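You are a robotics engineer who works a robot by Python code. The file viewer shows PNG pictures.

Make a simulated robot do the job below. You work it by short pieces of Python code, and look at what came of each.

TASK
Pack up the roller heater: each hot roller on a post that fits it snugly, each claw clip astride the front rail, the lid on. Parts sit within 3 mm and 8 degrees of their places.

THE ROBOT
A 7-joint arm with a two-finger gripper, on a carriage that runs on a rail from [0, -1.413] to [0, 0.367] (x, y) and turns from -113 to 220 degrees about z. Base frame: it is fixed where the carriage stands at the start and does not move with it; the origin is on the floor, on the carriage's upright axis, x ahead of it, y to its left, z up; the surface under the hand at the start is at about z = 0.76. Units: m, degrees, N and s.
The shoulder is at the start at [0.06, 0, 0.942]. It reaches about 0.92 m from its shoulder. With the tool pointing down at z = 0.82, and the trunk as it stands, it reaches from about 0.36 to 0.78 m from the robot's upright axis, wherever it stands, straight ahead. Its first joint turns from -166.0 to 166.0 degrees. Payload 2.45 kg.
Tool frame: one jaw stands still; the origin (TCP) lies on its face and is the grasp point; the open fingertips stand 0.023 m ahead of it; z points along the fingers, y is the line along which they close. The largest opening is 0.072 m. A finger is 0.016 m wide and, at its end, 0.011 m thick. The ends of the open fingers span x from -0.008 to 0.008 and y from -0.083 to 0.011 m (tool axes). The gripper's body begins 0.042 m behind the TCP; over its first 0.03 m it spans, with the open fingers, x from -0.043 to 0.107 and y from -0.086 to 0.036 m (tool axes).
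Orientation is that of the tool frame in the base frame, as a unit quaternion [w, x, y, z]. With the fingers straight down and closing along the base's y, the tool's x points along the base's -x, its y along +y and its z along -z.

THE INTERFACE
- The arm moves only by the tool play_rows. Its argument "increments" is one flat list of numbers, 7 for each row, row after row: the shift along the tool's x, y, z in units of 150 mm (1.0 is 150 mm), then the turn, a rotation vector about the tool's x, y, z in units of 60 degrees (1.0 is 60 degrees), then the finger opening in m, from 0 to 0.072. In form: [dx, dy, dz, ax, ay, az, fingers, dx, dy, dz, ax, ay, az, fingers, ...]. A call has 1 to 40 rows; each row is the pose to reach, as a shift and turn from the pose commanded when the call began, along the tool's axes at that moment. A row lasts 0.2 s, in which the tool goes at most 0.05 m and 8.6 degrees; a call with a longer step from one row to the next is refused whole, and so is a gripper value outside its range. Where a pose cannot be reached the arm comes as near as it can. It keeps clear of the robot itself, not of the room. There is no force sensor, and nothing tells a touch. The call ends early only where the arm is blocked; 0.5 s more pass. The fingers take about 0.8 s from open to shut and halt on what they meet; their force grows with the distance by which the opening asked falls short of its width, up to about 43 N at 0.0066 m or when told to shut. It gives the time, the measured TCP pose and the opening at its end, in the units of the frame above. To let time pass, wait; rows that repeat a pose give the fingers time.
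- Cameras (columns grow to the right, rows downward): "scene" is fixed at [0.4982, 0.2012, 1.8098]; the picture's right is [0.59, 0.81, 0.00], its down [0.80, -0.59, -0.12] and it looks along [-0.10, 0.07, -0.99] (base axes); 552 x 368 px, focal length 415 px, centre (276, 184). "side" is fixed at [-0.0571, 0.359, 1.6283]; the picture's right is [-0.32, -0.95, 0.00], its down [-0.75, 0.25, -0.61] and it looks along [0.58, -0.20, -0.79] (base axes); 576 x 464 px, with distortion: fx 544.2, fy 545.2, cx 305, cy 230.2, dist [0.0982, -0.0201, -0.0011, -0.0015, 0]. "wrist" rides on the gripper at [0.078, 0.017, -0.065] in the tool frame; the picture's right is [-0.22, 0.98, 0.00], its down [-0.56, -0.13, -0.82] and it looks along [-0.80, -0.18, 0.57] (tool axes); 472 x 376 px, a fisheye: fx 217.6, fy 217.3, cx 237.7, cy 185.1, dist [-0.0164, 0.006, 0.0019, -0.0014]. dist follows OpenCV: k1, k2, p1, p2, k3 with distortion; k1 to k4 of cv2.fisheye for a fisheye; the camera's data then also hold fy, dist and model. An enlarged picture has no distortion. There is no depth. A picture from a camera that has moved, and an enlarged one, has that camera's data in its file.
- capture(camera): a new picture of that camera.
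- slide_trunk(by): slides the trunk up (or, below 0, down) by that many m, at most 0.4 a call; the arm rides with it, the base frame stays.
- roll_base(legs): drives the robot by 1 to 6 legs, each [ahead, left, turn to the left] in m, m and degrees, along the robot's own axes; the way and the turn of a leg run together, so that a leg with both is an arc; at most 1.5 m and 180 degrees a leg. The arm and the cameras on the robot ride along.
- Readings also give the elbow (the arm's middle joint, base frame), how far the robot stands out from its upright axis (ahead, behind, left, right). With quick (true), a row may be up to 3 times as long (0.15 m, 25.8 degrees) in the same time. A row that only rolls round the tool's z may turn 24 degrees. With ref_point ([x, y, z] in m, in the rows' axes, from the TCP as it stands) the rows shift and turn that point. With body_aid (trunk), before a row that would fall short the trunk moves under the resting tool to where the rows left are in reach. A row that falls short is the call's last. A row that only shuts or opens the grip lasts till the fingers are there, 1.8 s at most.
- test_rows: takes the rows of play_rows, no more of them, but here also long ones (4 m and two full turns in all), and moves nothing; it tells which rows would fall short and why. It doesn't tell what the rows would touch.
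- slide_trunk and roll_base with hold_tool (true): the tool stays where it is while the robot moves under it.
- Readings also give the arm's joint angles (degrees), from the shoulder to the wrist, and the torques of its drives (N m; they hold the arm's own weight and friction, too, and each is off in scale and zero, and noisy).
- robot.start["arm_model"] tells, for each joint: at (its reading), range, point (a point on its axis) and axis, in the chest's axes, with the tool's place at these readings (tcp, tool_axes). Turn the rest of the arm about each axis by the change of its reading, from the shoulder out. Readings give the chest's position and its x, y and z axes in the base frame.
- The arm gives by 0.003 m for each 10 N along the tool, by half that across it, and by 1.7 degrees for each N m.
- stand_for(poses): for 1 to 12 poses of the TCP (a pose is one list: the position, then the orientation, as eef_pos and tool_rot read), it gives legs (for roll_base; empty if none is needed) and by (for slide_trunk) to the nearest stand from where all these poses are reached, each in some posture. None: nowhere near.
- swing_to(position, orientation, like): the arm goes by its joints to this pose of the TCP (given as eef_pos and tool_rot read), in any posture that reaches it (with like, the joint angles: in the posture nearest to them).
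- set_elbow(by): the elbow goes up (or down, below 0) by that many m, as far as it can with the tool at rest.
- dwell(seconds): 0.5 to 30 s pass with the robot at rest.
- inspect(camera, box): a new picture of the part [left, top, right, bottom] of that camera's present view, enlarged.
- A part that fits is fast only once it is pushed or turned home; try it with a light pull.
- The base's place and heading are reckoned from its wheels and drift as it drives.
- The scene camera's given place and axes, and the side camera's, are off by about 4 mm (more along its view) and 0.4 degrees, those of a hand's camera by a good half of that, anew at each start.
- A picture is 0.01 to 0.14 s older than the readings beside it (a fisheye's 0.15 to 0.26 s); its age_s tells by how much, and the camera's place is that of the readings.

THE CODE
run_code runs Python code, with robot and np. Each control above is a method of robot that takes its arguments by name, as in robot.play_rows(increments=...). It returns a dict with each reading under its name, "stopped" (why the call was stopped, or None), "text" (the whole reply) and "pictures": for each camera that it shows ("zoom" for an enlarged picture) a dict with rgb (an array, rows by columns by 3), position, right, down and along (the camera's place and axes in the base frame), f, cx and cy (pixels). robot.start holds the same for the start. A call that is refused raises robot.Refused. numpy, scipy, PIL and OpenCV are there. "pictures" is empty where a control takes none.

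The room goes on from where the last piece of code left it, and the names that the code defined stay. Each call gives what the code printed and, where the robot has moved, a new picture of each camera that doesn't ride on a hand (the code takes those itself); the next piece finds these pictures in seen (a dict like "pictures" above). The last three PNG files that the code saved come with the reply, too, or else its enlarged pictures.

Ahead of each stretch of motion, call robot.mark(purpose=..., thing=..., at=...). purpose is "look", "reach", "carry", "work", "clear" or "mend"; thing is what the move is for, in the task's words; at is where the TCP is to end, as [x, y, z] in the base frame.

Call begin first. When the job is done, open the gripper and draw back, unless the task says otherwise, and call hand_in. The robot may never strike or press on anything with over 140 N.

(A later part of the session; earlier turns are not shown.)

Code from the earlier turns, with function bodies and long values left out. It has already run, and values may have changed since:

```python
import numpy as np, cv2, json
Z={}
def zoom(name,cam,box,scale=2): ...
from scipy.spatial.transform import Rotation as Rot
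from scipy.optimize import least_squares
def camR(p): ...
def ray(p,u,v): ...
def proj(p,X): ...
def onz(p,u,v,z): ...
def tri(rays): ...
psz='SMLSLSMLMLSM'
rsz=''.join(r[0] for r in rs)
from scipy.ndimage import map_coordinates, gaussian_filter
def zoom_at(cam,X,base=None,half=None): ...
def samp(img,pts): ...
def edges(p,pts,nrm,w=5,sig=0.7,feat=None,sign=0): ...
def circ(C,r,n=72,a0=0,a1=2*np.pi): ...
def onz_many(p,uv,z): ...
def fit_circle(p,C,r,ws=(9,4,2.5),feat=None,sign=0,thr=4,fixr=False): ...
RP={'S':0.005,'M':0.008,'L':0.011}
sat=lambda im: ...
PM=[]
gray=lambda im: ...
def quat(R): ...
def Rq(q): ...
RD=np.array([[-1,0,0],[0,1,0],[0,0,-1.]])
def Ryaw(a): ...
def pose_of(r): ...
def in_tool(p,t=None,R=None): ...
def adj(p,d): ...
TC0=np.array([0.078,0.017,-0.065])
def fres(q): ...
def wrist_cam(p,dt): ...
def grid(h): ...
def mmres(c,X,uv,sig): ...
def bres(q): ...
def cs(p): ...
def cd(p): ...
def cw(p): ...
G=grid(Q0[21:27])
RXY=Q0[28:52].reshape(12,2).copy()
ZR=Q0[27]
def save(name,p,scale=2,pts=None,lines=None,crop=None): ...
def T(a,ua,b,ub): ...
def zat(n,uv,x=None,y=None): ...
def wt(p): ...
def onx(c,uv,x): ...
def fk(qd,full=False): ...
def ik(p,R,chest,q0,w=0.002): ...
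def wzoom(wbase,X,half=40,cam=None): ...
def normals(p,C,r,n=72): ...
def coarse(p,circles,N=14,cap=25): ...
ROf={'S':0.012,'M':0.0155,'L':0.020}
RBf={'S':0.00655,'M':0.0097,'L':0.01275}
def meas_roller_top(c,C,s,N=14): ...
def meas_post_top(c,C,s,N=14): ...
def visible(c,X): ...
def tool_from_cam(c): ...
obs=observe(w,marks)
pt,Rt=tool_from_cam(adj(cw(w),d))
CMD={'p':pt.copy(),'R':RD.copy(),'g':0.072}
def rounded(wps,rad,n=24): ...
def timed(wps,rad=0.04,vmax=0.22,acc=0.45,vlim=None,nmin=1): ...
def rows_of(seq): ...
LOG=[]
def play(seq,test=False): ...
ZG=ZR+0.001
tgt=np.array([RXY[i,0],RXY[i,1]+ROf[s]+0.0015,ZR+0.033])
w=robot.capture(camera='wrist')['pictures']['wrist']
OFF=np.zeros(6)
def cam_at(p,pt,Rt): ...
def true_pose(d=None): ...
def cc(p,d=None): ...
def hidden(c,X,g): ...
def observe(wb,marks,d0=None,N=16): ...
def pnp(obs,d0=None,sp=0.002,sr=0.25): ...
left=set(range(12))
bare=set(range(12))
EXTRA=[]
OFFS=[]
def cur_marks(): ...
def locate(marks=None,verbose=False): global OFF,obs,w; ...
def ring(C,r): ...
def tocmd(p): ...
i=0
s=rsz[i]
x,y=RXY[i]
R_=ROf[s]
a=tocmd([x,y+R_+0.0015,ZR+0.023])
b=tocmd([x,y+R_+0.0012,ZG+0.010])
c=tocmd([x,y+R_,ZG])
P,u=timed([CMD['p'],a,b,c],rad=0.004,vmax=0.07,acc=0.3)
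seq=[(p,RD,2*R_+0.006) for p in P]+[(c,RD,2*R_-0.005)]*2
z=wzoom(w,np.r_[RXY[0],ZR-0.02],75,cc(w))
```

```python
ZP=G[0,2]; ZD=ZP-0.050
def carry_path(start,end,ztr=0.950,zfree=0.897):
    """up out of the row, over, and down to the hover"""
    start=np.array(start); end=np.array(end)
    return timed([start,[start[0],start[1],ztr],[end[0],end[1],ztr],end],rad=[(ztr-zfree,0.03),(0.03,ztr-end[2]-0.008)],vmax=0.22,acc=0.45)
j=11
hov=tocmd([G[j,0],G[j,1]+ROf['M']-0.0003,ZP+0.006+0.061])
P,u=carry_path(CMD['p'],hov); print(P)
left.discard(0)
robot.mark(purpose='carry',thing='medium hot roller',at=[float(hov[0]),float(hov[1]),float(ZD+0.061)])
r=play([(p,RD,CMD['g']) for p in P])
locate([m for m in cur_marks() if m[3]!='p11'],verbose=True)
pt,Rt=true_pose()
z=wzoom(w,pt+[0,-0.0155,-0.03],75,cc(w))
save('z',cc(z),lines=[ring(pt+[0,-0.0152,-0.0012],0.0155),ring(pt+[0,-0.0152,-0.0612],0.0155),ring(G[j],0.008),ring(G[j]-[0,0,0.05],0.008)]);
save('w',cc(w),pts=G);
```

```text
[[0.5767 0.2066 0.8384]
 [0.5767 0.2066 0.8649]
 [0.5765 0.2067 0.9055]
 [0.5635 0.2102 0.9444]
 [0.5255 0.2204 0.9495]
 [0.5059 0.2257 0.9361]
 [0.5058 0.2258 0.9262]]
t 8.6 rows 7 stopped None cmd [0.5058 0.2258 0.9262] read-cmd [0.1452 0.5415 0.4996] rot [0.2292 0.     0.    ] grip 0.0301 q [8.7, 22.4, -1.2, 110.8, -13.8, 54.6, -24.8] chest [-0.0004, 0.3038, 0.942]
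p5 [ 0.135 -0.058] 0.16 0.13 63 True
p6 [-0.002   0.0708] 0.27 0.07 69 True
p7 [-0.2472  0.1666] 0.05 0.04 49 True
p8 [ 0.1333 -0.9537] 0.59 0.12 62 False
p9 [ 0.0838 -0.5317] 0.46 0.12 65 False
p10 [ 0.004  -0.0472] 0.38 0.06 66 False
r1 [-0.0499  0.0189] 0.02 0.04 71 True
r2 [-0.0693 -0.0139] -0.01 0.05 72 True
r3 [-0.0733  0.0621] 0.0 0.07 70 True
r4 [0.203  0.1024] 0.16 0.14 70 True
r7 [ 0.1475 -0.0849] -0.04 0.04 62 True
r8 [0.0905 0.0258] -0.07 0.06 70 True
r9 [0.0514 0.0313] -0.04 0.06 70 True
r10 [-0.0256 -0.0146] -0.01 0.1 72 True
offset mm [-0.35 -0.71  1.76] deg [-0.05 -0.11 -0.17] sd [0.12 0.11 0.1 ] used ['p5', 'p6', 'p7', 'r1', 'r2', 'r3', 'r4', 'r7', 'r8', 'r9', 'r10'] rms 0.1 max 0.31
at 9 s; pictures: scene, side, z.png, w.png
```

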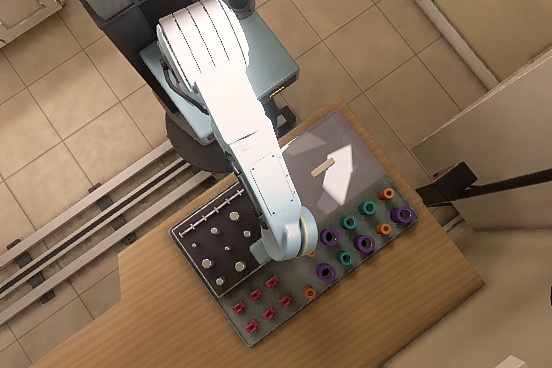

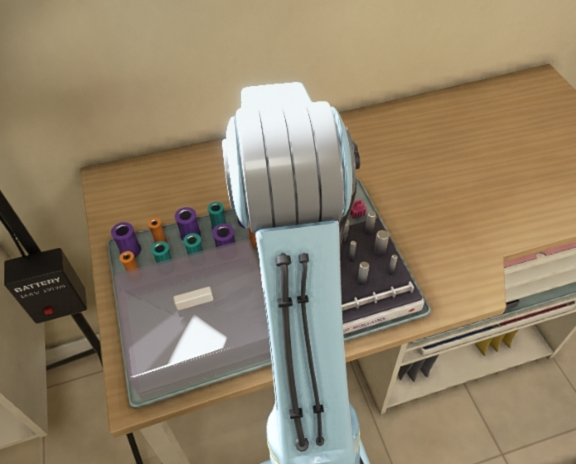

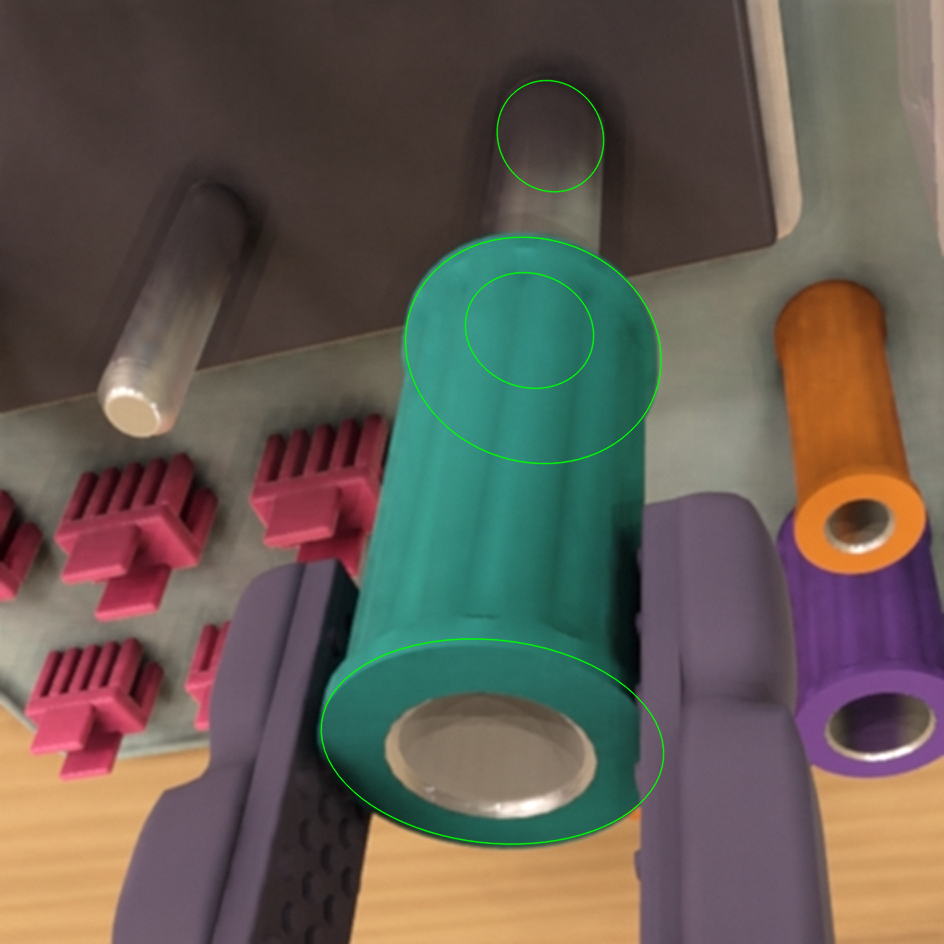

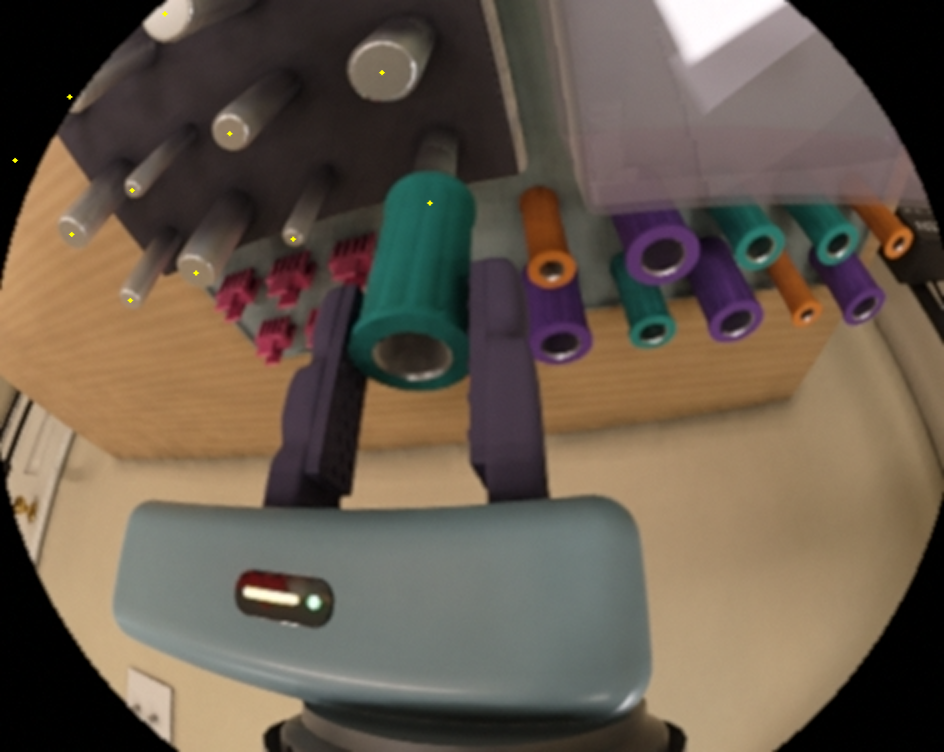

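```python
def circ_ax(C,ax,r,a):
    e1=np.array([1.,0,0]); e1=e1-ax*(e1@ax); e1/=np.linalg.norm(e1); e2=np.cross(ax,e1)
    return C+r*(np.cos(a)[:,None]*e1+np.sin(a)[:,None]*e2)
def roller_curves(q,s,cam_az=np.pi):
    top=q[:3]; ax=np.array([-q[3],-q[4],0.06]); ax/=np.linalg.norm(ax); bot=top-ax*0.06; D=np.radians
    return [(top,ax,RBf[s],np.linspace(0,2*np.pi,60,endpoint=False)),(top,ax,ROf[s],cam_az+np.pi+np.linspace(-D(45),D(40),24)),(bot,ax,ROf[s],cam_az+np.linspace(-D(80),D(80),50))]
def curve_pts(c,cv):
    U=[];N=[]
    for C,ax,r,a in cv:
        uv=proj(c,circ_ax(C,ax,r,a)); t=proj(c,circ_ax(C,ax,r,a+0.01))-uv; o=proj(c,circ_ax(C,ax,r*1.01,a))-uv
        nn=np.stack([t[:,1],-t[:,0]],1); nn*=np.sign((nn*o).sum(1))[:,None]; nn/=np.linalg.norm(nn,axis=1)[:,None]; U.append(uv); N.append(nn)
    return U,N
def chroma(im,col):
    n=im/(im.sum(2,keepdims=True)+30); c0=col/(col.sum()+30); return -np.minimum(np.linalg.norm(n-c0,axis=2),0.22)*500
def fit_held(s,j=None,show=True):
    pt,Rt=true_pose(); q=np.r_[pt+[0,-ROf[s]+0.0003,-0.001],0,0]; q0=q.copy()
    z=wzoom(w,pt+[0,-ROf[s],-0.03],72,cc(w)); c=cc(z)
    col=samp(gaussian_filter(z['rgb'].astype(float),(4,4,0)),proj(c,q[:3]+[-ROf[s],0,-0.025])[None])[0]
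    ft=lambda im: chroma(im,col)
    for wd in(12,6,3,3):
        U,N=curve_pts(c,roller_curves(q,s)); E=[];M=[]
        for k,(u,n) in enumerate(zip(U,N)):
            e,g=edges(c,u,n,wd,feat=ft,sign=1 if k==0 else -1); E.append(e); M.append(g>4)
        def f(qq):
            U2,_=curve_pts(c,roller_curves(qq,s))
            return np.r_[np.concatenate([(((u2-e)*n).sum(1))[m] for u2,e,n,m in zip(U2,E,N,M)])/0.5,(qq[2]-q0[2])/0.0003]
        so=least_squares(f,q,x_scale=1e-3,loss='cauchy'); q=so.x
    bot=q[:3]+[q[3],q[4],-0.06]
    print('held: top-tcp',np.round((q[:3]-pt)*1e3,2),'bottom shift',np.round(q[3:]*1e3,2),'edge px',np.round(np.median(np.abs(so.fun))*0.5,2),[int(m.sum()) for m in M], '' if j is None else f'bottom-post {np.round((bot-G[j])*1e3,2)}')
    if show:
        L=[circ_ax(*cv) for cv in roller_curves(q,s)]
        if j is not None: L.append(circ(G[j]-[0,0,0.05],RP[psz[j]],30,np.pi/2,1.5*np.pi))
        save('held',c,lines=L)
    return q[:3],bot
top,bot=fit_held('M',11)
```

```text
held: top-tcp [  0.06 -15.48  -0.7 ] bottom shift [-0.92  0.27] edge px 0.4 [60, 24, 50] bottom-post [-0.81  0.95  6.51]
at 9 s; pictures: held.png
```

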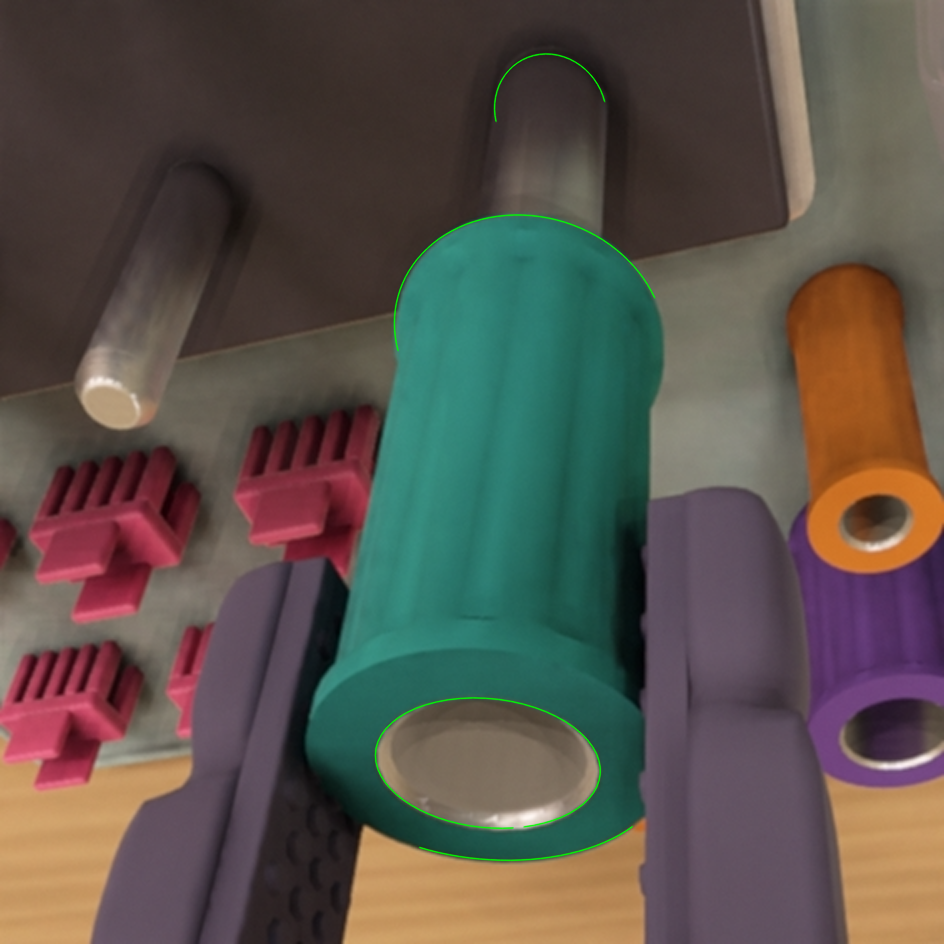

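```python
def fit_held(s,j=None,show=True):
    pt,Rt=true_pose(); q=np.r_[pt+[0,-ROf[s]+0.0003,-0.001],0,0]; q0=q.copy()
    z=wzoom(w,pt+[0,-ROf[s],-0.03],72,cc(w)); c=cc(z)
    col=samp(gaussian_filter(z['rgb'].astype(float),(4,4,0)),proj(c,q[:3]+[-ROf[s],0,-0.025])[None])[0]
    ft=lambda im: chroma(im,col)
    for it,wd in enumerate((14,6,3,2.5,2.5)):
        U,N=curve_pts(c,roller_curves(q,s)); E=[];M=[]
        for k,(u,n) in enumerate(zip(U,N)):
            e,g=edges(c,u,n,wd,feat=ft,sign=1 if k==0 else -1) if it<3 else edges(c,u,n,wd)
            E.append(e); M.append(g>4)
        def f(qq):
            U2,_=curve_pts(c,roller_curves(qq,s))
            return np.r_[np.concatenate([(((u2-e)*n).sum(1))[m] for u2,e,n,m in zip(U2,E,N,M)])/0.5,(qq[2]-q0[2])/0.0002]
        so=least_squares(f,q,x_scale=1e-3,loss='cauchy'); q=so.x
    bot=q[:3]+[q[3],q[4],-0.06]
    print('held: top-tcp',np.round((q[:3]-pt)*1e3,2),'bottom shift',np.round(q[3:]*1e3,2),'edge px',np.round(np.median(np.abs(so.fun))*0.5,2),[int(m.sum()) for m in M], '' if j is None else f'bottom-post {np.round((bot-G[j])*1e3,2)}')
    if show:
        L=[circ_ax(*cv) for cv in roller_curves(q,s)]
        if j is not None: L.append(circ(G[j]-[0,0,0.05],RP[psz[j]],30,np.pi/2,1.5*np.pi))
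        save('held',c,lines=L)
    return q[:3],bot
top,bot=fit_held('M',11,False)
def insert_seq(j,top,bot):
    e0=G[j,:2]-bot[:2]; e1=G[j,:2]-(top[:2]+bot[:2])/2; gap=bot[2]-ZP
    p=CMD['p']; a=p+np.r_[e0,-(gap-0.0015)]; b=p+np.r_[e0,-(gap+0.008)]; c=p+np.r_[e1,-(bot[2]-ZD-0.0002)]
    P,u=timed([p,a,b,c],rad=0.002,vmax=0.08,acc=0.3,vlim=lambda q,d,rest: 0.03 if d<gap+0.005 else 0.08)
    return [(q,RD,CMD['g']) for q in P]
r=play(insert_seq(11,top,bot))
bare.discard(11)
locate(); top,bot=fit_held('M',11)
```

```text
held: top-tcp [ -0.2  -15.38  -0.42] bottom shift [-0.71  0.37] edge px 0.3 [60, 24, 50] bottom-post [-0.86  1.15  6.78]
t 10.2 rows 6 stopped None cmd [0.5063 0.2248 0.8696] read-cmd [-1.959   0.7033  0.2841] rot [0.2292 0.1146 0.    ] grip 0.0301 q [9.1, 27.7, -1.0, 114.2, -10.5, 44.3, -22.4] chest [-0.0007, 0.3041, 0.942]
offset mm [-0.39 -1.02  2.94] deg [ 0.09 -0.03 -0.06] sd [0.14 0.11 0.24] used ['p7', 'r1', 'r2', 'r3', 'r7', 'r8', 'r9', 'r10'] rms 0.04 max 0.09
held: top-tcp [  0.06 -15.44   0.34] bottom shift [-2.2   1.06] edge px 0.38 [60, 24, 48] bottom-post [ -1.63   0.5  -47.86]
at 10 s; pictures: scene, side, held.png
```

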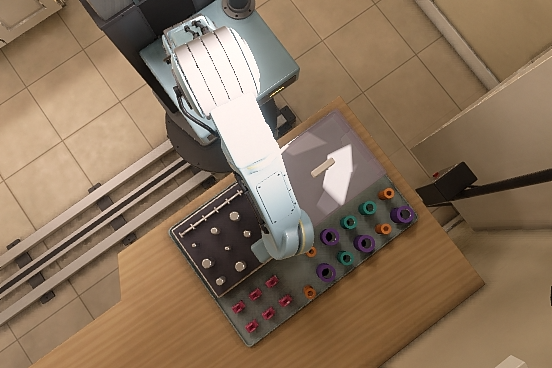

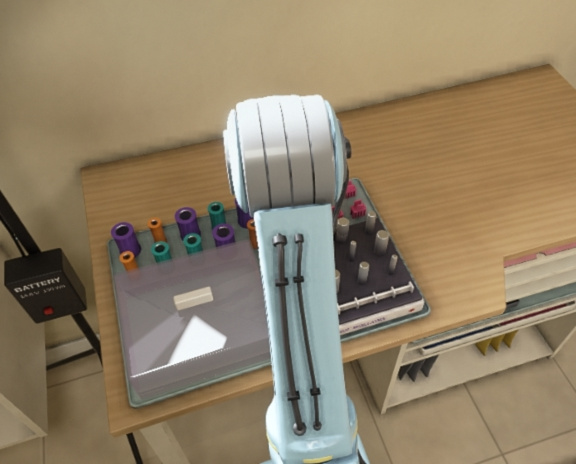

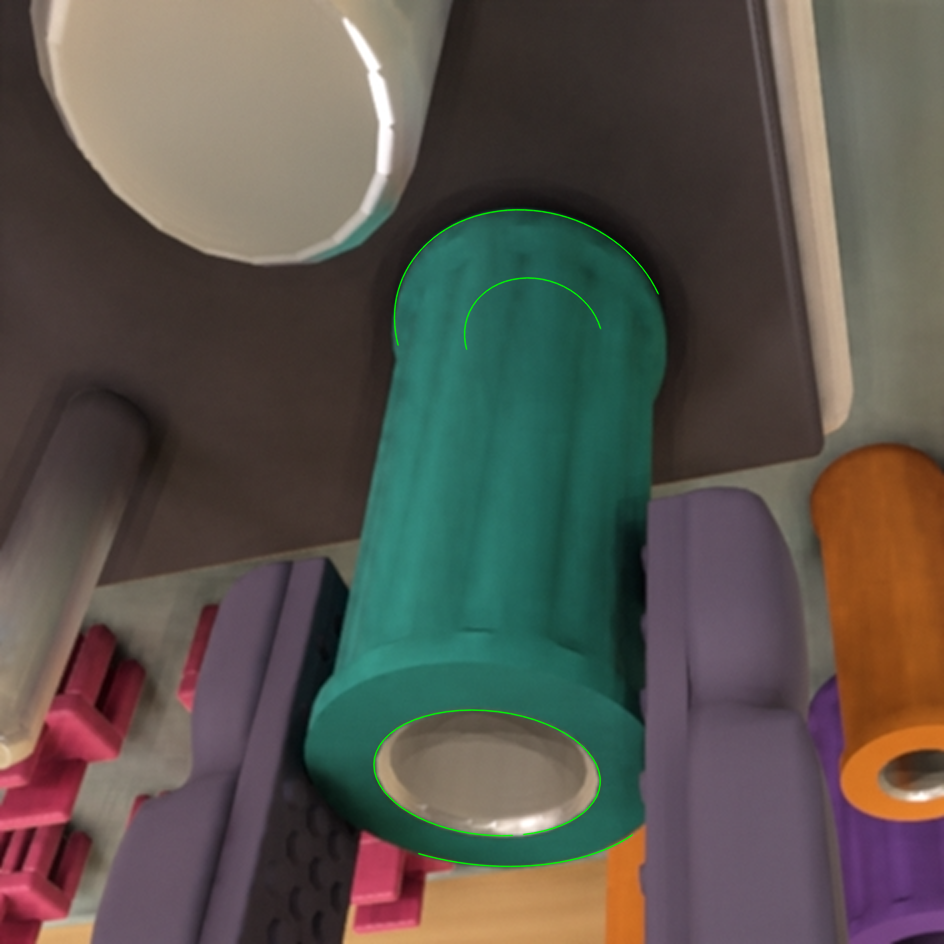

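```python
def arc_height(c,xy,r,z0,span=70,ws=(6,3,2)):
    az=np.arctan2(*(c['position'][:2]-xy)[::-1]); a=az+np.radians(np.linspace(-span,span,50)); q=np.array([z0,r]); ax=np.array([0,0,1.])
    for wd in ws:
        (u,),(n,)=curve_pts(c,[(np.r_[xy,q[0]],ax,q[1],a)]); e,g=edges(c,u,n,wd); m=g>2
        so=least_squares(lambda qq:(((curve_pts(c,[(np.r_[xy,qq[0]],ax,qq[1],a)])[0][0]-e)*n).sum(1))[m]/0.4,q,x_scale=1e-3,loss='cauchy'); q=so.x
    return q,np.median(np.abs(so.fun))*0.4,int(m.sum())
for i in(6,1,7): print('roller',i,arc_height(cd(Z['d_rolA']),RXY[i],ROf[rsz[i]],0.769))
for j in(0,1,2,3): print('post',j,arc_height(cd(PM[j]['side'][2]),G[j,:2],RP[psz[j]],0.811))
for j in(8,9): print('post',j,arc_height(cd(Z['d_clip']),G[j,:2],RP[psz[j]],0.811))
c=cd(Z['d_rolA']); save('a',c,3,lines=[ring(np.r_[RXY[6],0.769],0.012),ring(np.r_[RXY[6],ZR],0.012)],crop=(1100,100,1500,750))
c=cd(Z['d_clip']); save('b',c,3,lines=[ring(np.r_[G[9,:2],ZP-0.05],0.011),ring(np.r_[G[8,:2],ZP-0.05],0.008)],crop=(700,700,1700,1383));
```

```text
roller 6 (array([0.7673, 0.012 ]), np.float64(0.20571675723736504), 49)
roller 1 (array([0.7672, 0.0119]), np.float64(0.1814181172720623), 47)
roller 7 (array([0.767 , 0.0197]), np.float64(0.15968340772920558), 32)
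post 0 (array([0.808 , 0.0044]), np.float64(0.30689903549087905), 47)
post 1 (array([0.8097, 0.0084]), np.float64(0.3282854337827955), 41)
post 2 (array([0.8093, 0.0111]), np.float64(0.2896827065920912), 44)
post 3 (array([0.808 , 0.0044]), np.float64(0.2277761360052372), 46)
post 8 (array([0.8095, 0.0083]), np.float64(0.2936079958979448), 39)
post 9 (array([0.8085, 0.0104]), np.float64(0.43533036027446637), 49)
at 10 s; pictures: a.png, b.png
```

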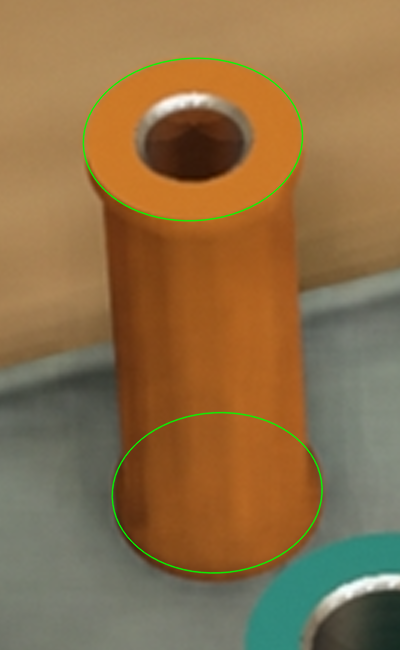

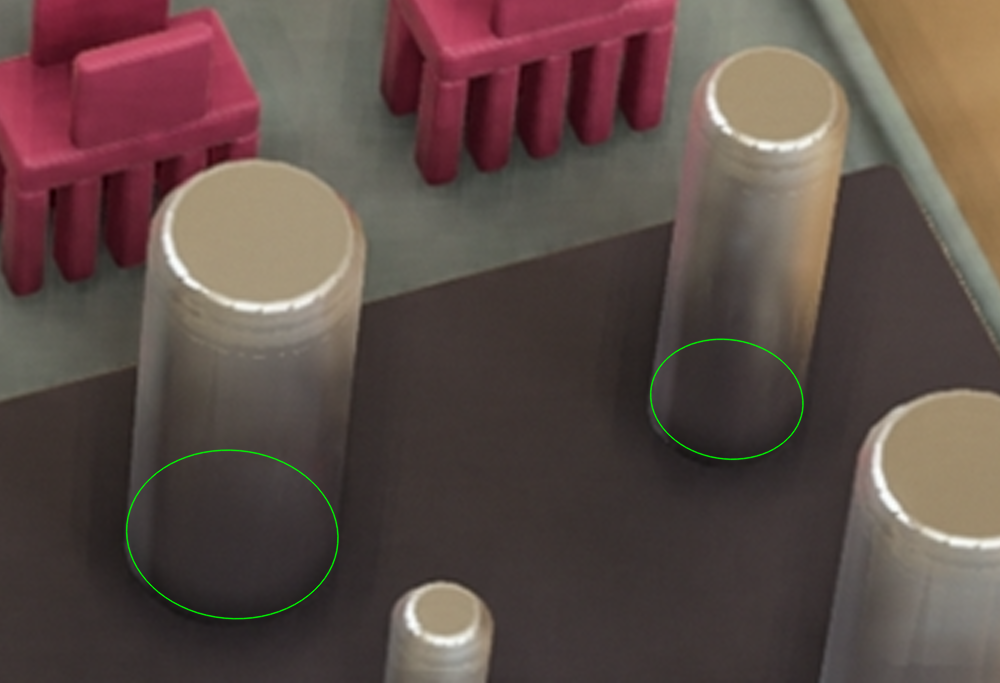

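```python
for l in LOG: print(l[0],l[2]['joint torques'])
LR=0.0617; ZD=0.8090
def roller_curves(q,s,cam_az=np.pi):
    top=q[:3]; ax=np.array([-q[3],-q[4],LR]); ax/=np.linalg.norm(ax); bot=top-ax*LR; D=np.radians
    return [(top,ax,RBf[s],np.linspace(0,2*np.pi,60,endpoint=False)),(top,ax,ROf[s],cam_az+np.pi+np.linspace(-D(45),D(40),24)),(bot,ax,ROf[s],cam_az+np.linspace(-D(80),D(80),50))]
def fit_held(s,j=None,show=True,top0=None,sz=0.0003):
    pt,Rt=true_pose(); q=np.r_[pt+[0,-ROf[s]+0.0001,-0.001] if top0 is None else top0,0,0]; q0=q.copy()
    z=wzoom(w,q[:3]+[0,0,-0.03],72,cc(w)); c=cc(z)
    col=samp(gaussian_filter(z['rgb'].astype(float),(4,4,0)),proj(c,q[:3]+[-ROf[s],0,-0.025])[None])[0]
    ft=lambda im: chroma(im,col)
    for it,wd in enumerate((14,6,3,2.5,2.5)):
        U,N=curve_pts(c,roller_curves(q,s)); E=[];M=[]
        for k,(u,n) in enumerate(zip(U,N)):
            e,g=edges(c,u,n,wd,feat=ft,sign=1 if k==0 else -1) if it<3 else edges(c,u,n,wd)
            E.append(e); M.append(g>4)
        def f(qq):
            U2,_=curve_pts(c,roller_curves(qq,s))
            return np.r_[np.concatenate([(((u2-e)*n).sum(1))[m] for u2,e,n,m in zip(U2,E,N,M)])/0.5,(qq[2]-q0[2])/sz]
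        so=least_squares(f,q,x_scale=1e-3,loss='cauchy'); q=so.x
    bot=q[:3]+[q[3],q[4],-LR]
    print('roller: top-tcp',np.round((q[:3]-pt)*1e3,2),'bottom shift',np.round(q[3:]*1e3,2),'edge px',np.round(np.median(np.abs(so.fun))*0.5,2),[int(m.sum()) for m in M], '' if j is None else f'bottom-post {np.round((bot-G[j])*1e3,2)} above deck {(bot[2]-ZD)*1e3:.2f}')
    if show:
        L=[circ_ax(*cv) for cv in roller_curves(q,s)]
        if j is not None: L.append(circ(np.r_[G[j,:2],ZD],RP[psz[j]],30,np.pi/2,1.5*np.pi))
        save('held',c,lines=L)
    return q[:3],bot
top,bot=fit_held('M',11,False)
robot.mark(purpose='clear',thing='medium hot roller',at=[float(v) for v in CMD['p']+[0,0.002,0]])
r=play([(CMD['p']+[0,0.002,0],RD,0.036)])
print(r['joint torques'])
locate(verbose=True); top,bot=fit_held('M',11,top0=np.r_[G[11,:2],ZD+LR+0.001],sz=0.002)
```

```text
[0.5762 0.2073 0.8619] [0.32, -21.89, 0.04, -6.88, -0.1, -0.12, -0.01]
[0.5767 0.2066 0.8285] [0.27, -21.95, 0.12, -6.62, -0.13, -0.05, -0.1]
[0.5058 0.2258 0.9262] [0.52, -17.11, 0.18, -7.33, -0.17, 0.05, -0.1]
[0.5063 0.2248 0.8696] [2.57, -17.41, -1.67, -8.13, -0.73, -0.76, -0.12]
roller: top-tcp [  0.79 -15.75  -0.26] bottom shift [-1.77  0.75] edge px 0.17 [60, 24, 48] bottom-post [ -0.48  -0.1  -50.16] above deck 1.59
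t 11.0 rows 1 stopped None cmd [0.5063 0.2268 0.8696] read-cmd [ 0.141  -1.0967 -0.0159] rot [0.2292 0.1146 0.    ] grip 0.036 q [9.0, 27.8, -1.0, 114.2, -10.4, 44.3, -22.3] chest [-0.0005, 0.3038, 0.942]
[0.58, -18.44, -0.42, -6.55, -0.25, -0.03, -0.03]
p6 [0.3323 0.036 ] 0.26 0.1 61 True
p7 [0.028  0.0601] 0.05 0.05 43 True
p9 [ 0.2821 -0.3353] 0.65 0.08 60 False
p10 [ 0.093  -0.1593] 0.41 0.04 58 False
r1 [-0.0407 -0.0273] -0.01 0.04 72 True
r2 [ 0.0673 -0.0189] -0.02 0.05 72 True
r3 [-0.0262  0.0409] -0.02 0.07 72 True
r7 [0.1561 0.0188] -0.09 0.07 61 True
r8 [-0.0333 -0.029 ] -0.11 0.06 69 True
r9 [-0.0201  0.0087] -0.08 0.09 72 True
r10 [0.1094 0.1095] -0.03 0.11 72 True
offset mm [ 0.04 -2.63  1.6 ] deg [ 0.16 -0.03 -0.15] sd [0.1  0.1  0.12] used ['p6', 'p7', 'r1', 'r2', 'r3', 'r7', 'r8', 'r9', 'r10'] rms 0.07 max 0.16
roller: top-tcp [ -0.26 -16.19  -0.47] bottom shift [-1.11  0.35] edge px 0.2 [60, 24, 46] bottom-post [ -0.43  -0.55 -51.7 ] above deck 0.05
at 11 s; pictures: scene, side, held.png
```

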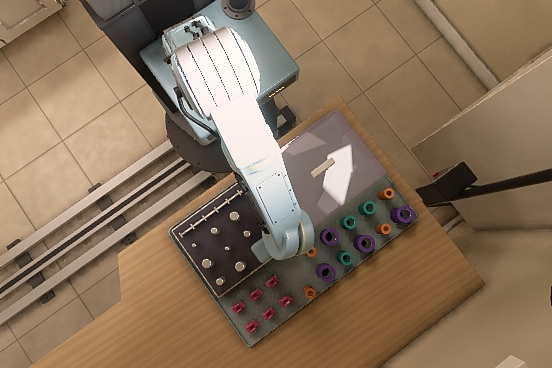

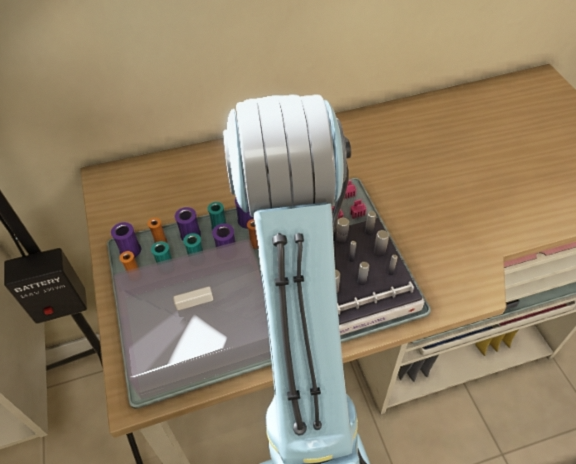

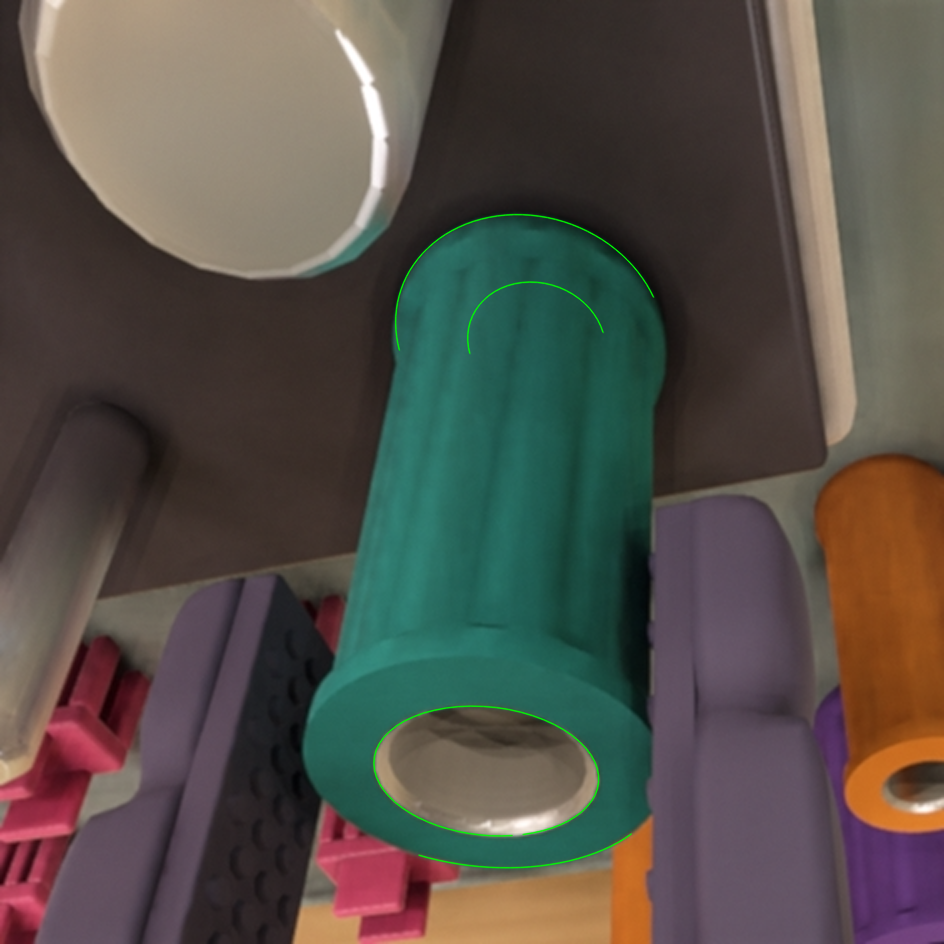

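```python
print(w['age_s'],w['position'])
locate(); print(w['age_s'],w['position'])
top,bot=fit_held('M',11,top0=np.r_[G[11,:2],ZD+LR],sz=0.002,show=False)
for l in LOG: print(l[0],l[2]['eef_pos'],l[2]['joint angles'],l[2]['robot x, y, heading'],l[2]['elbow'])
```

```text
0.207 [0.4296 0.2437 0.9354]
offset mm [ 0.21 -2.68  1.49] deg [ 0.17 -0.04 -0.11] sd [0.13 0.1  0.22] used ['p7', 'r1', 'r2', 'r3', 'r7', 'r8', 'r9', 'r10'] rms 0.04 max 0.08
0.207 [0.4296 0.2437 0.9354]
roller: top-tcp [ -0.24 -16.17  -0.49] bottom shift [-1.12  0.38] edge px 0.24 [60, 24, 44] bottom-post [ -0.25  -0.56 -51.83] above deck -0.08
[0.5762 0.2073 0.8619] [0.5756, 0.2098, 0.8623] [9.6, 36.0, -1.1, 99.6, -12.7, 51.8, -24.8] [0.0024, 0.3024, -0.1] [0.3266, 0.2574, 1.2484]
[0.5767 0.2066 0.8285] [0.5759, 0.2075, 0.8292] [9.8, 39.1, -0.9, 100.5, -11.3, 47.0, -23.6] [0.0024, 0.3024, -0.1] [0.3414, 0.2537, 1.2333]
[0.5058 0.2258 0.9262] [0.5059, 0.2263, 0.9267] [8.7, 22.4, -1.2, 110.8, -13.8, 54.6, -24.8] [0.0024, 0.3024, -0.1] [0.2485, 0.273, 1.3014]
[0.5063 0.2248 0.8696] [0.5043, 0.2255, 0.8699] [9.1, 27.7, -1.0, 114.2, -10.5, 44.3, -22.4] [0.0024, 0.3024, -0.1] [0.2799, 0.2665, 1.284]
[0.5063 0.2268 0.8696] [0.5064, 0.2257, 0.8696] [9.0, 27.8, -1.0, 114.2, -10.4, 44.3, -22.3] [0.0024, 0.3024, -0.1] [0.2799, 0.2665, 1.284]
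at 11 s; pictures: 245_zoom.png, 246_zoom.png, 247_zoom.png
```

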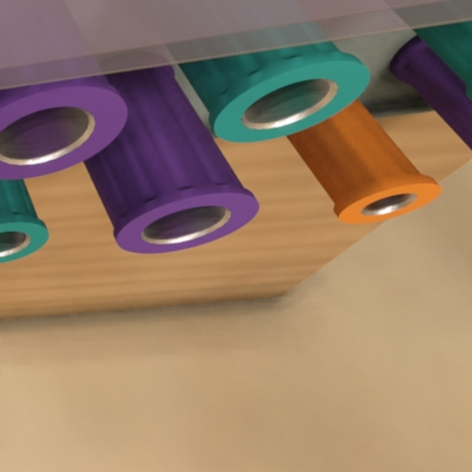

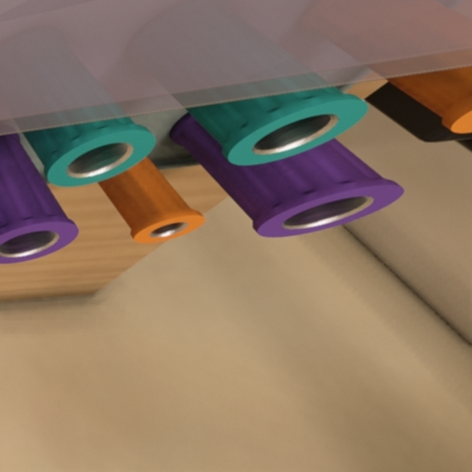

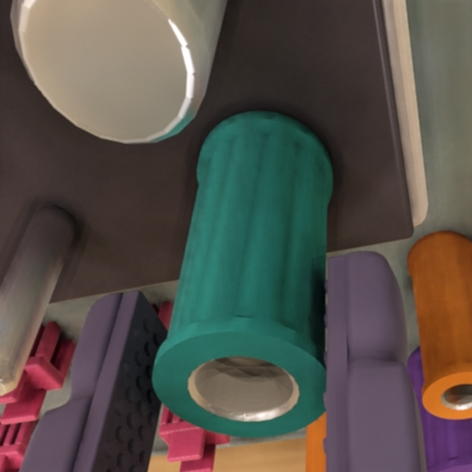

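```python
true=[OFFS[k][2][:3] for k in range(5)]
for l,d in zip(LOG,true):
    p,R=fk(l[2]['joint angles']); p=p+[0,0.3038,0.942]
    print('fk-cmd',np.round((p-l[0])*1e3,2),'read-cmd',np.round((np.array(l[2]['eef_pos'])-l[0])*1e3,2),'true-cmd',np.round(d*1e3,2),'fk-true',np.round((p-l[0]-d)*1e3,2))
```

```text
fk-cmd [-1.15  2.39 -0.42] read-cmd [-0.55  2.5   0.38] true-cmd [-0.57 -0.81  1.39] fk-true [-0.58  3.19 -1.81]
fk-cmd [-0.42  2.43  0.71] read-cmd [-0.83  0.89  0.67] true-cmd [-0.4  -1.67  1.55] fk-true [-0.02  4.1  -0.84]
fk-cmd [0.41 2.38 0.92] read-cmd [0.15 0.54 0.5 ] true-cmd [-0.35 -0.71  1.76] fk-true [ 0.76  3.09 -0.84]
fk-cmd [-0.22  1.91  0.93] read-cmd [-1.96  0.7   0.28] true-cmd [-0.39 -1.02  2.94] fk-true [ 0.18  2.93 -2.01]
fk-cmd [-0.17  0.9   0.14] read-cmd [ 0.14 -1.1  -0.02] true-cmd [ 0.04 -2.63  1.6 ] fk-true [-0.21  3.52 -1.46]
at 11 s; pictures: none, as the robot has not moved
```

```python
ZT=ZD+LR
NOM=np.array([-0.0003,-0.0014,0.00155])
def nomcmd(p): return np.array(p)-NOM
def check_placed(j):
    s=psz[j]; top,bot=fit_held(s,j,top0=np.r_[G[j,:2],ZT],sz=0.0005,show=False)
    c0=cc(w); C=np.r_[G[j,:2],ZT]; z=wzoom(w,C,int(max(45,ROf[s]/np.linalg.norm(C-c0['position'])*218*2.2)),c0); c=cc(z)
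    Cm,dr,e,n=meas_roller_top(c,C,s,16); print('placed top-post mm',np.round((Cm-C)[:2]*1e3,2),'dr',round(dr*1e3,2),round(e,2),n)
    EXTRA.append(('r',Cm,s,f'on{j}')); save('placed',c,lines=[ring(Cm,ROf[s]),ring(Cm-[0,0,LR],ROf[s])])
def reach_seq(i,ztr=0.915):
    s=rsz[i]; x,y=RXY[i]; R_=ROf[s]; p=CMD['p']
    a=nomcmd([x,y+R_+0.0025,ztr]); b=nomcmd([x,y+R_+0.0025,ZG+0.012]); c=nomcmd([x,y+R_+0.0002,ZG])
    a[2]=max(a[2],p[2])
    P,u=timed([p,a,b,c],rad=[(0.035,0.045),0.004],vmax=0.22,acc=0.45,vlim=lambda q,d,rest: 0.07 if rest<0.03 else 1)
    g=2*R_+0.007
    return [(q,RD,g) for q in P]+[(c,RD,2*R_-0.005)]*2
robot.mark(purpose='clear',thing='medium hot roller',at=[0.506,0.227,0.908])
p=CMD['p']; P,u=timed([p,p+[0,0.001,0.004],p+[0,0.001,0.038]],rad=0.003,vmax=0.12)
r=play([(q,RD,CMD['g']) for q in P])
locate(); check_placed(11)
seq=reach_seq(1); print(np.array([a[0] for a in seq]))
```

```text
t 12.0 rows 3 stopped None cmd [0.5063 0.2278 0.9076] read-cmd [-1.359  -1.8967  0.2841] rot [0.2292 0.1146 0.    ] grip 0.036 q [8.9, 24.1, -1.1, 112.1, -12.6, 51.1, -24.0] chest [-0.0005, 0.3038, 0.942]
offset mm [ 0.18 -3.75 -1.7 ] deg [ 0.08 -0.13 -0.09] sd [0.11 0.12 0.26] used ['p7', 'r1', 'r2', 'r3', 'r7', 'r8', 'r9', 'r10'] rms 0.03 max 0.05
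roller: top-tcp [  0.07 -15.89 -36.42] bottom shift [-0.6   0.02] edge px 0.2 [56, 24, 44] bottom-post [  0.55  -0.71 -52.96] above deck -1.21
placed top-post mm [-0.03 -0.31] dr -0.06 0.04 61
Traceback (most recent call last):
  File "code30", line 20, in <module>
    seq=reach_seq(1); print(np.array([a[0] for a in seq]))
  File "code30", line 13, in reach_seq
    P,u=timed([p,a,b,c],rad=[(0.035,0.045),0.004],vmax=0.22,acc=0.45,vlim=lambda q,d,rest: 0.07 if rest<0.03 else 1)
        ~~~~~^^^^^^^^^^^^^^^^^^^^^^^^^^^^^^^^^^^^^^^^^^^^^^^^^^^^^^^^^^^^^^^^^^^^^^^^^^^^^^^^^^^^^^^^^^^^^^^^^^^^^^^
  File "code20", line 15, in timed
    P,s=rounded(wps,rad); v=np.full(len(s),vmax)
        ~~~~~~~^^^^^^^^^
  File "code20", line 6, in rounded
    r=rad[i-1] if np.ndim(rad) else rad; ra,rc=(r if np.ndim(r) else (r,r))
                  ~~~~~~~^^^^^
ValueError: setting an array element with a sequence. The requested array has an inhomogeneous shape after 1 dimensions. The detected shape was (2,) + inhomogeneous part.
at 12 s; pictures: scene, side, placed.png
```

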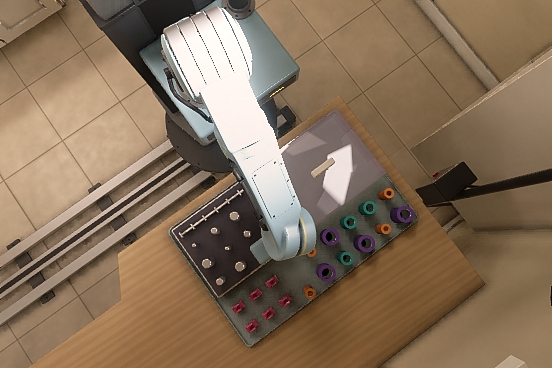

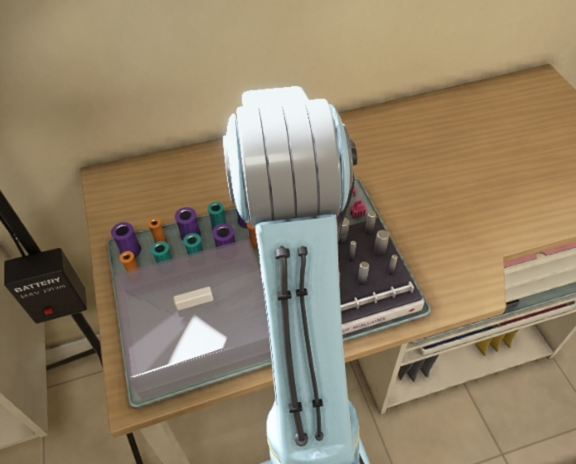

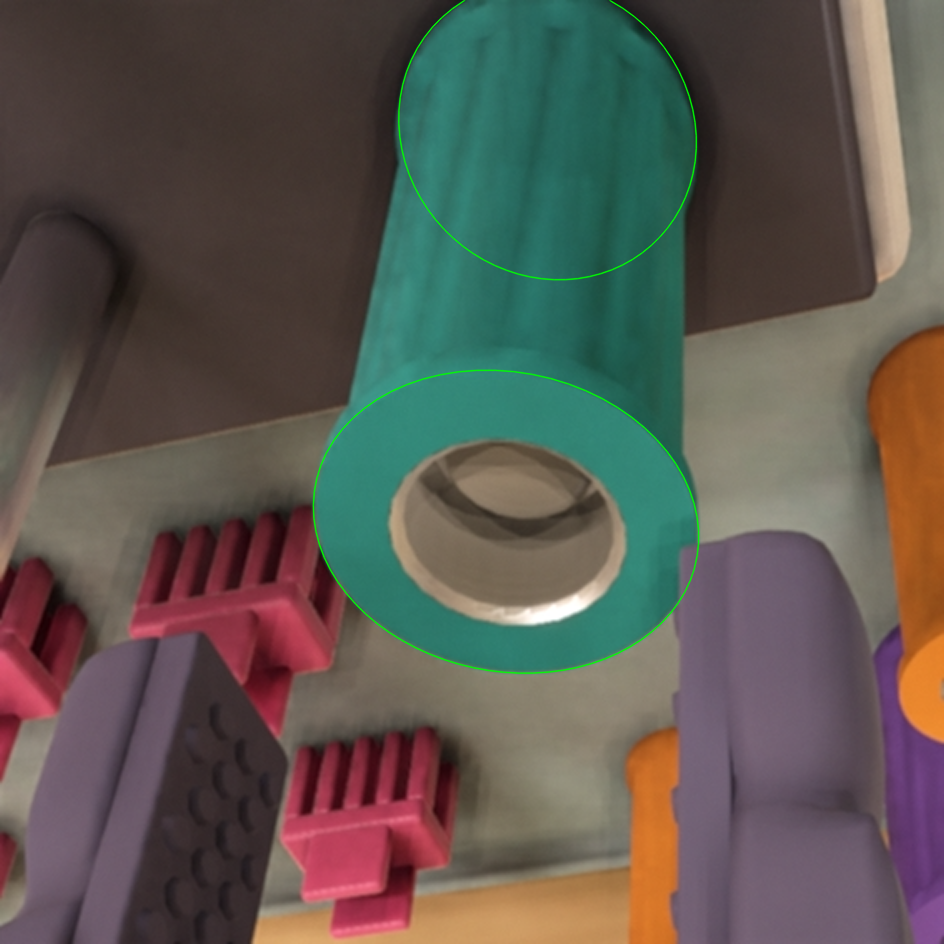

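```python
print(LOG[-1][2]['joint torques'], w['age_s'])
r=robot.dwell(seconds=0.5); print(r['eef_pos'],r['joint angles'],r['joint torques'],r['chest position'])
EXTRA.clear()
locate(); check_placed(11)
def rounded(wps,rad,n=24):
    wps=[np.array(a,float) for a in wps]; out=[wps[0]]
    for i in range(1,len(wps)-1):
        a,b,c=wps[i-1],wps[i],wps[i+1]; la=np.linalg.norm(b-a); lc=np.linalg.norm(c-b)
        r=rad[i-1] if isinstance(rad,list) else rad; ra,rc=(r if isinstance(r,tuple) else (r,r))
        ra=min(ra,la*(1 if i==1 else .5)); rc=min(rc,lc*(1 if i==len(wps)-2 else .8 if i==len(wps)-3 and lc>0.04 and isinstance(r,tuple) else .5))
        s=b+(a-b)/la*ra; e=b+(c-b)/lc*rc
        for t in np.linspace(0,1,n): out.append((1-t)**2*s+2*t*(1-t)*b+t*t*e)
    out.append(wps[-1]); P=np.array(out); d=np.r_[0,np.cumsum(np.linalg.norm(np.diff(P,axis=0),axis=1))]
    k=np.r_[True,np.diff(d)>1e-9]; P=P[k]; d=d[k]
    s=np.linspace(0,d[-1],400); return np.stack([np.interp(s,d,P[:,j]) for j in range(3)],1),s
```

```text
[0.18, -17.64, 0.28, -7.13, -0.18, 0.06, -0.1] 0.188
[0.505, 0.226, 0.9075] [8.9, 24.2, -1.1, 112.1, -12.5, 51.1, -24.0] [0.17, -17.14, 0.16, -6.8, -0.13, -0.05, -0.01] [-0.0005, 0.3038, 0.942]
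offset mm [-0.18 -3.6   0.99] deg [ 0.13 -0.02 -0.14] sd [0.11 0.12 0.16] used ['p6', 'p7', 'r1', 'r2', 'r3', 'r7', 'r8', 'r9', 'r10'] rms 0.06 max 0.16
roller: top-tcp [  0.13 -15.95 -38.92] bottom shift [-0.43 -0.07] edge px 0.23 [57, 24, 45] bottom-post [  0.42  -0.72 -52.76] above deck -1.01
placed top-post mm [-0.09 -0.28] dr -0.06 0.03 61
at 12 s; pictures: scene, side, placed.png
```

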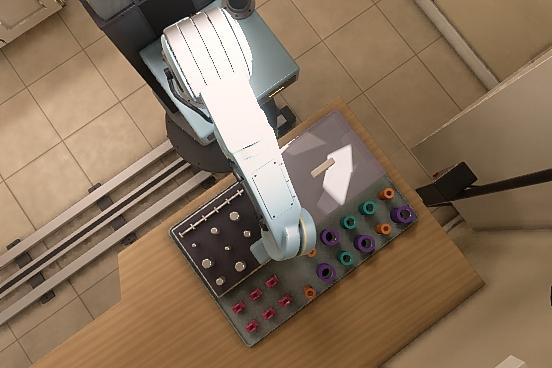

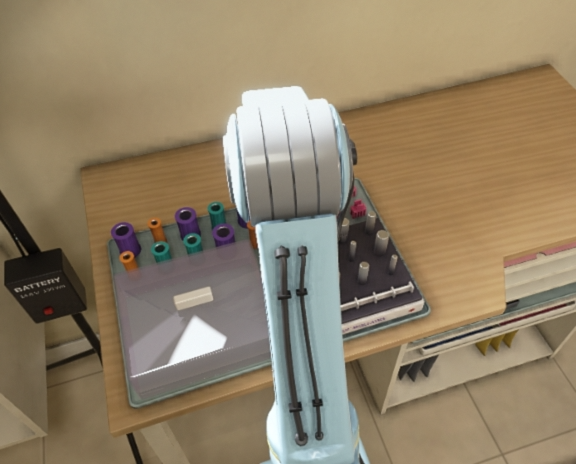

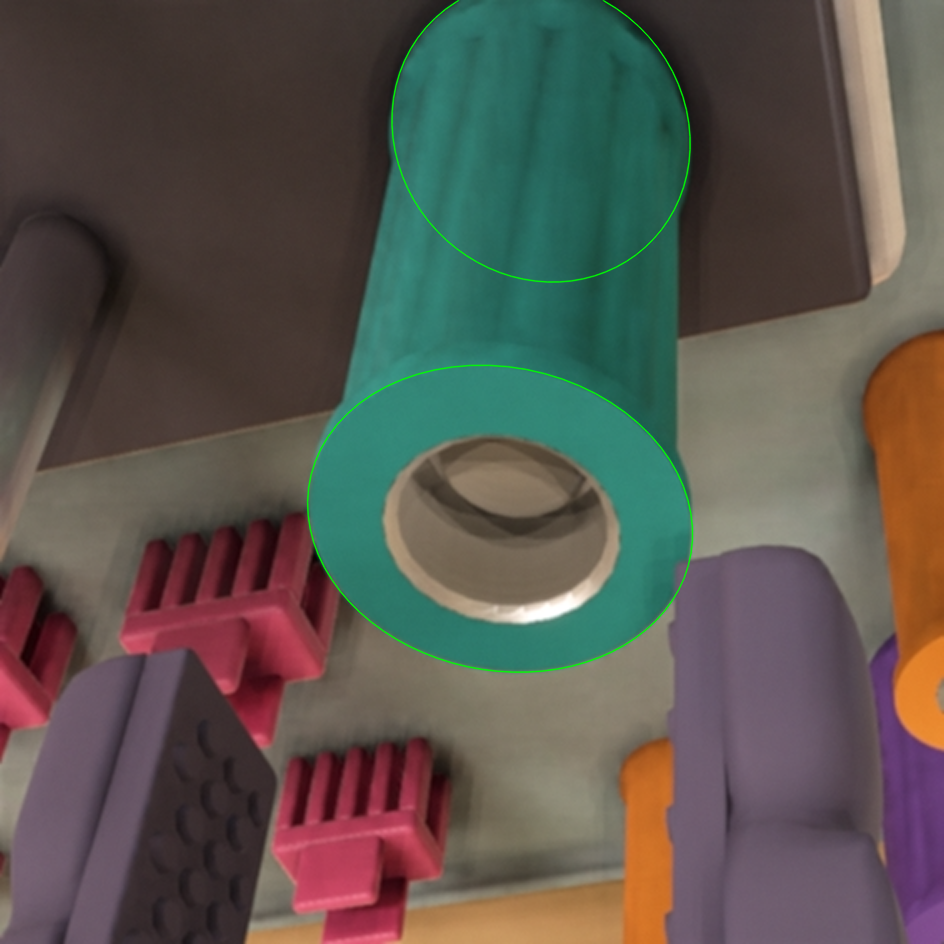

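```python
NOM=np.array([-0.0003,-0.0012,0.0014])
def hover_seq(i,ztr=0.915):
    s=rsz[i]; x,y=RXY[i]; R_=ROf[s]; p=CMD['p']
    a=nomcmd([x,y+R_+0.002,ztr]); b=nomcmd([x,y+R_+0.002,ZR+0.031]); a[2]=max(a[2],p[2])
    P,u=timed([p,a,b],rad=[(0.035,0.04)],vmax=0.22,acc=0.45,vlim=lambda q,d,rest: 0.02+rest*5)
    return [(q,RD,2*R_+0.007) for q in P]
seq=hover_seq(1); print(np.array([a[0] for a in seq]))
robot.mark(purpose='reach',thing='small hot roller',at=[float(RXY[1,0]),float(RXY[1,1]+0.012),float(ZG)])
r=play(seq); print(r['joint torques']); OFF[:3]=NOM
locate(verbose=True); save('w',cc(w));
```

```text
[[0.5143 0.2318 0.9083]
 [0.5357 0.2427 0.9101]
 [0.5674 0.2587 0.9042]
 [0.5762 0.2631 0.8782]
 [0.5763 0.2632 0.864 ]
 [0.5763 0.2632 0.8585]]
t 14.0 rows 6 stopped None cmd [0.5763 0.2632 0.8585] read-cmd [ 2.05    2.0977 -0.3227] rot [0.2292 0.1146 0.    ] grip 0.0309 q [4.0, 35.9, -0.5, 100.6, -12.6, 50.9, -18.3] chest [-0.0004, 0.3038, 0.942]
[0.41, -22.31, -0.03, -6.46, -0.07, -0.03, -0.07]
r1 [0.0653 0.0247] -0.02 0.01 67 True
r2 [ 0.0267 -0.0074] -0.01 0.03 72 True
r3 [-0.0256 -0.0202] -0.05 0.11 69 True
r8 [ 0.0251 -0.0036] -0.1 0.03 70 True
r9 [-0.0317  0.0675] -0.11 0.05 70 True
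r10 [-0.0783  0.0038] 0.04 0.19 66 False
offset mm [ 1.8  -2.02  2.27] deg [ 0.09  0.03 -0.12] sd [0.17 0.13 0.2 ] used ['r1', 'r2', 'r3', 'r8', 'r9'] rms 0.02 max 0.05
at 14 s; pictures: scene, side, w.png
```

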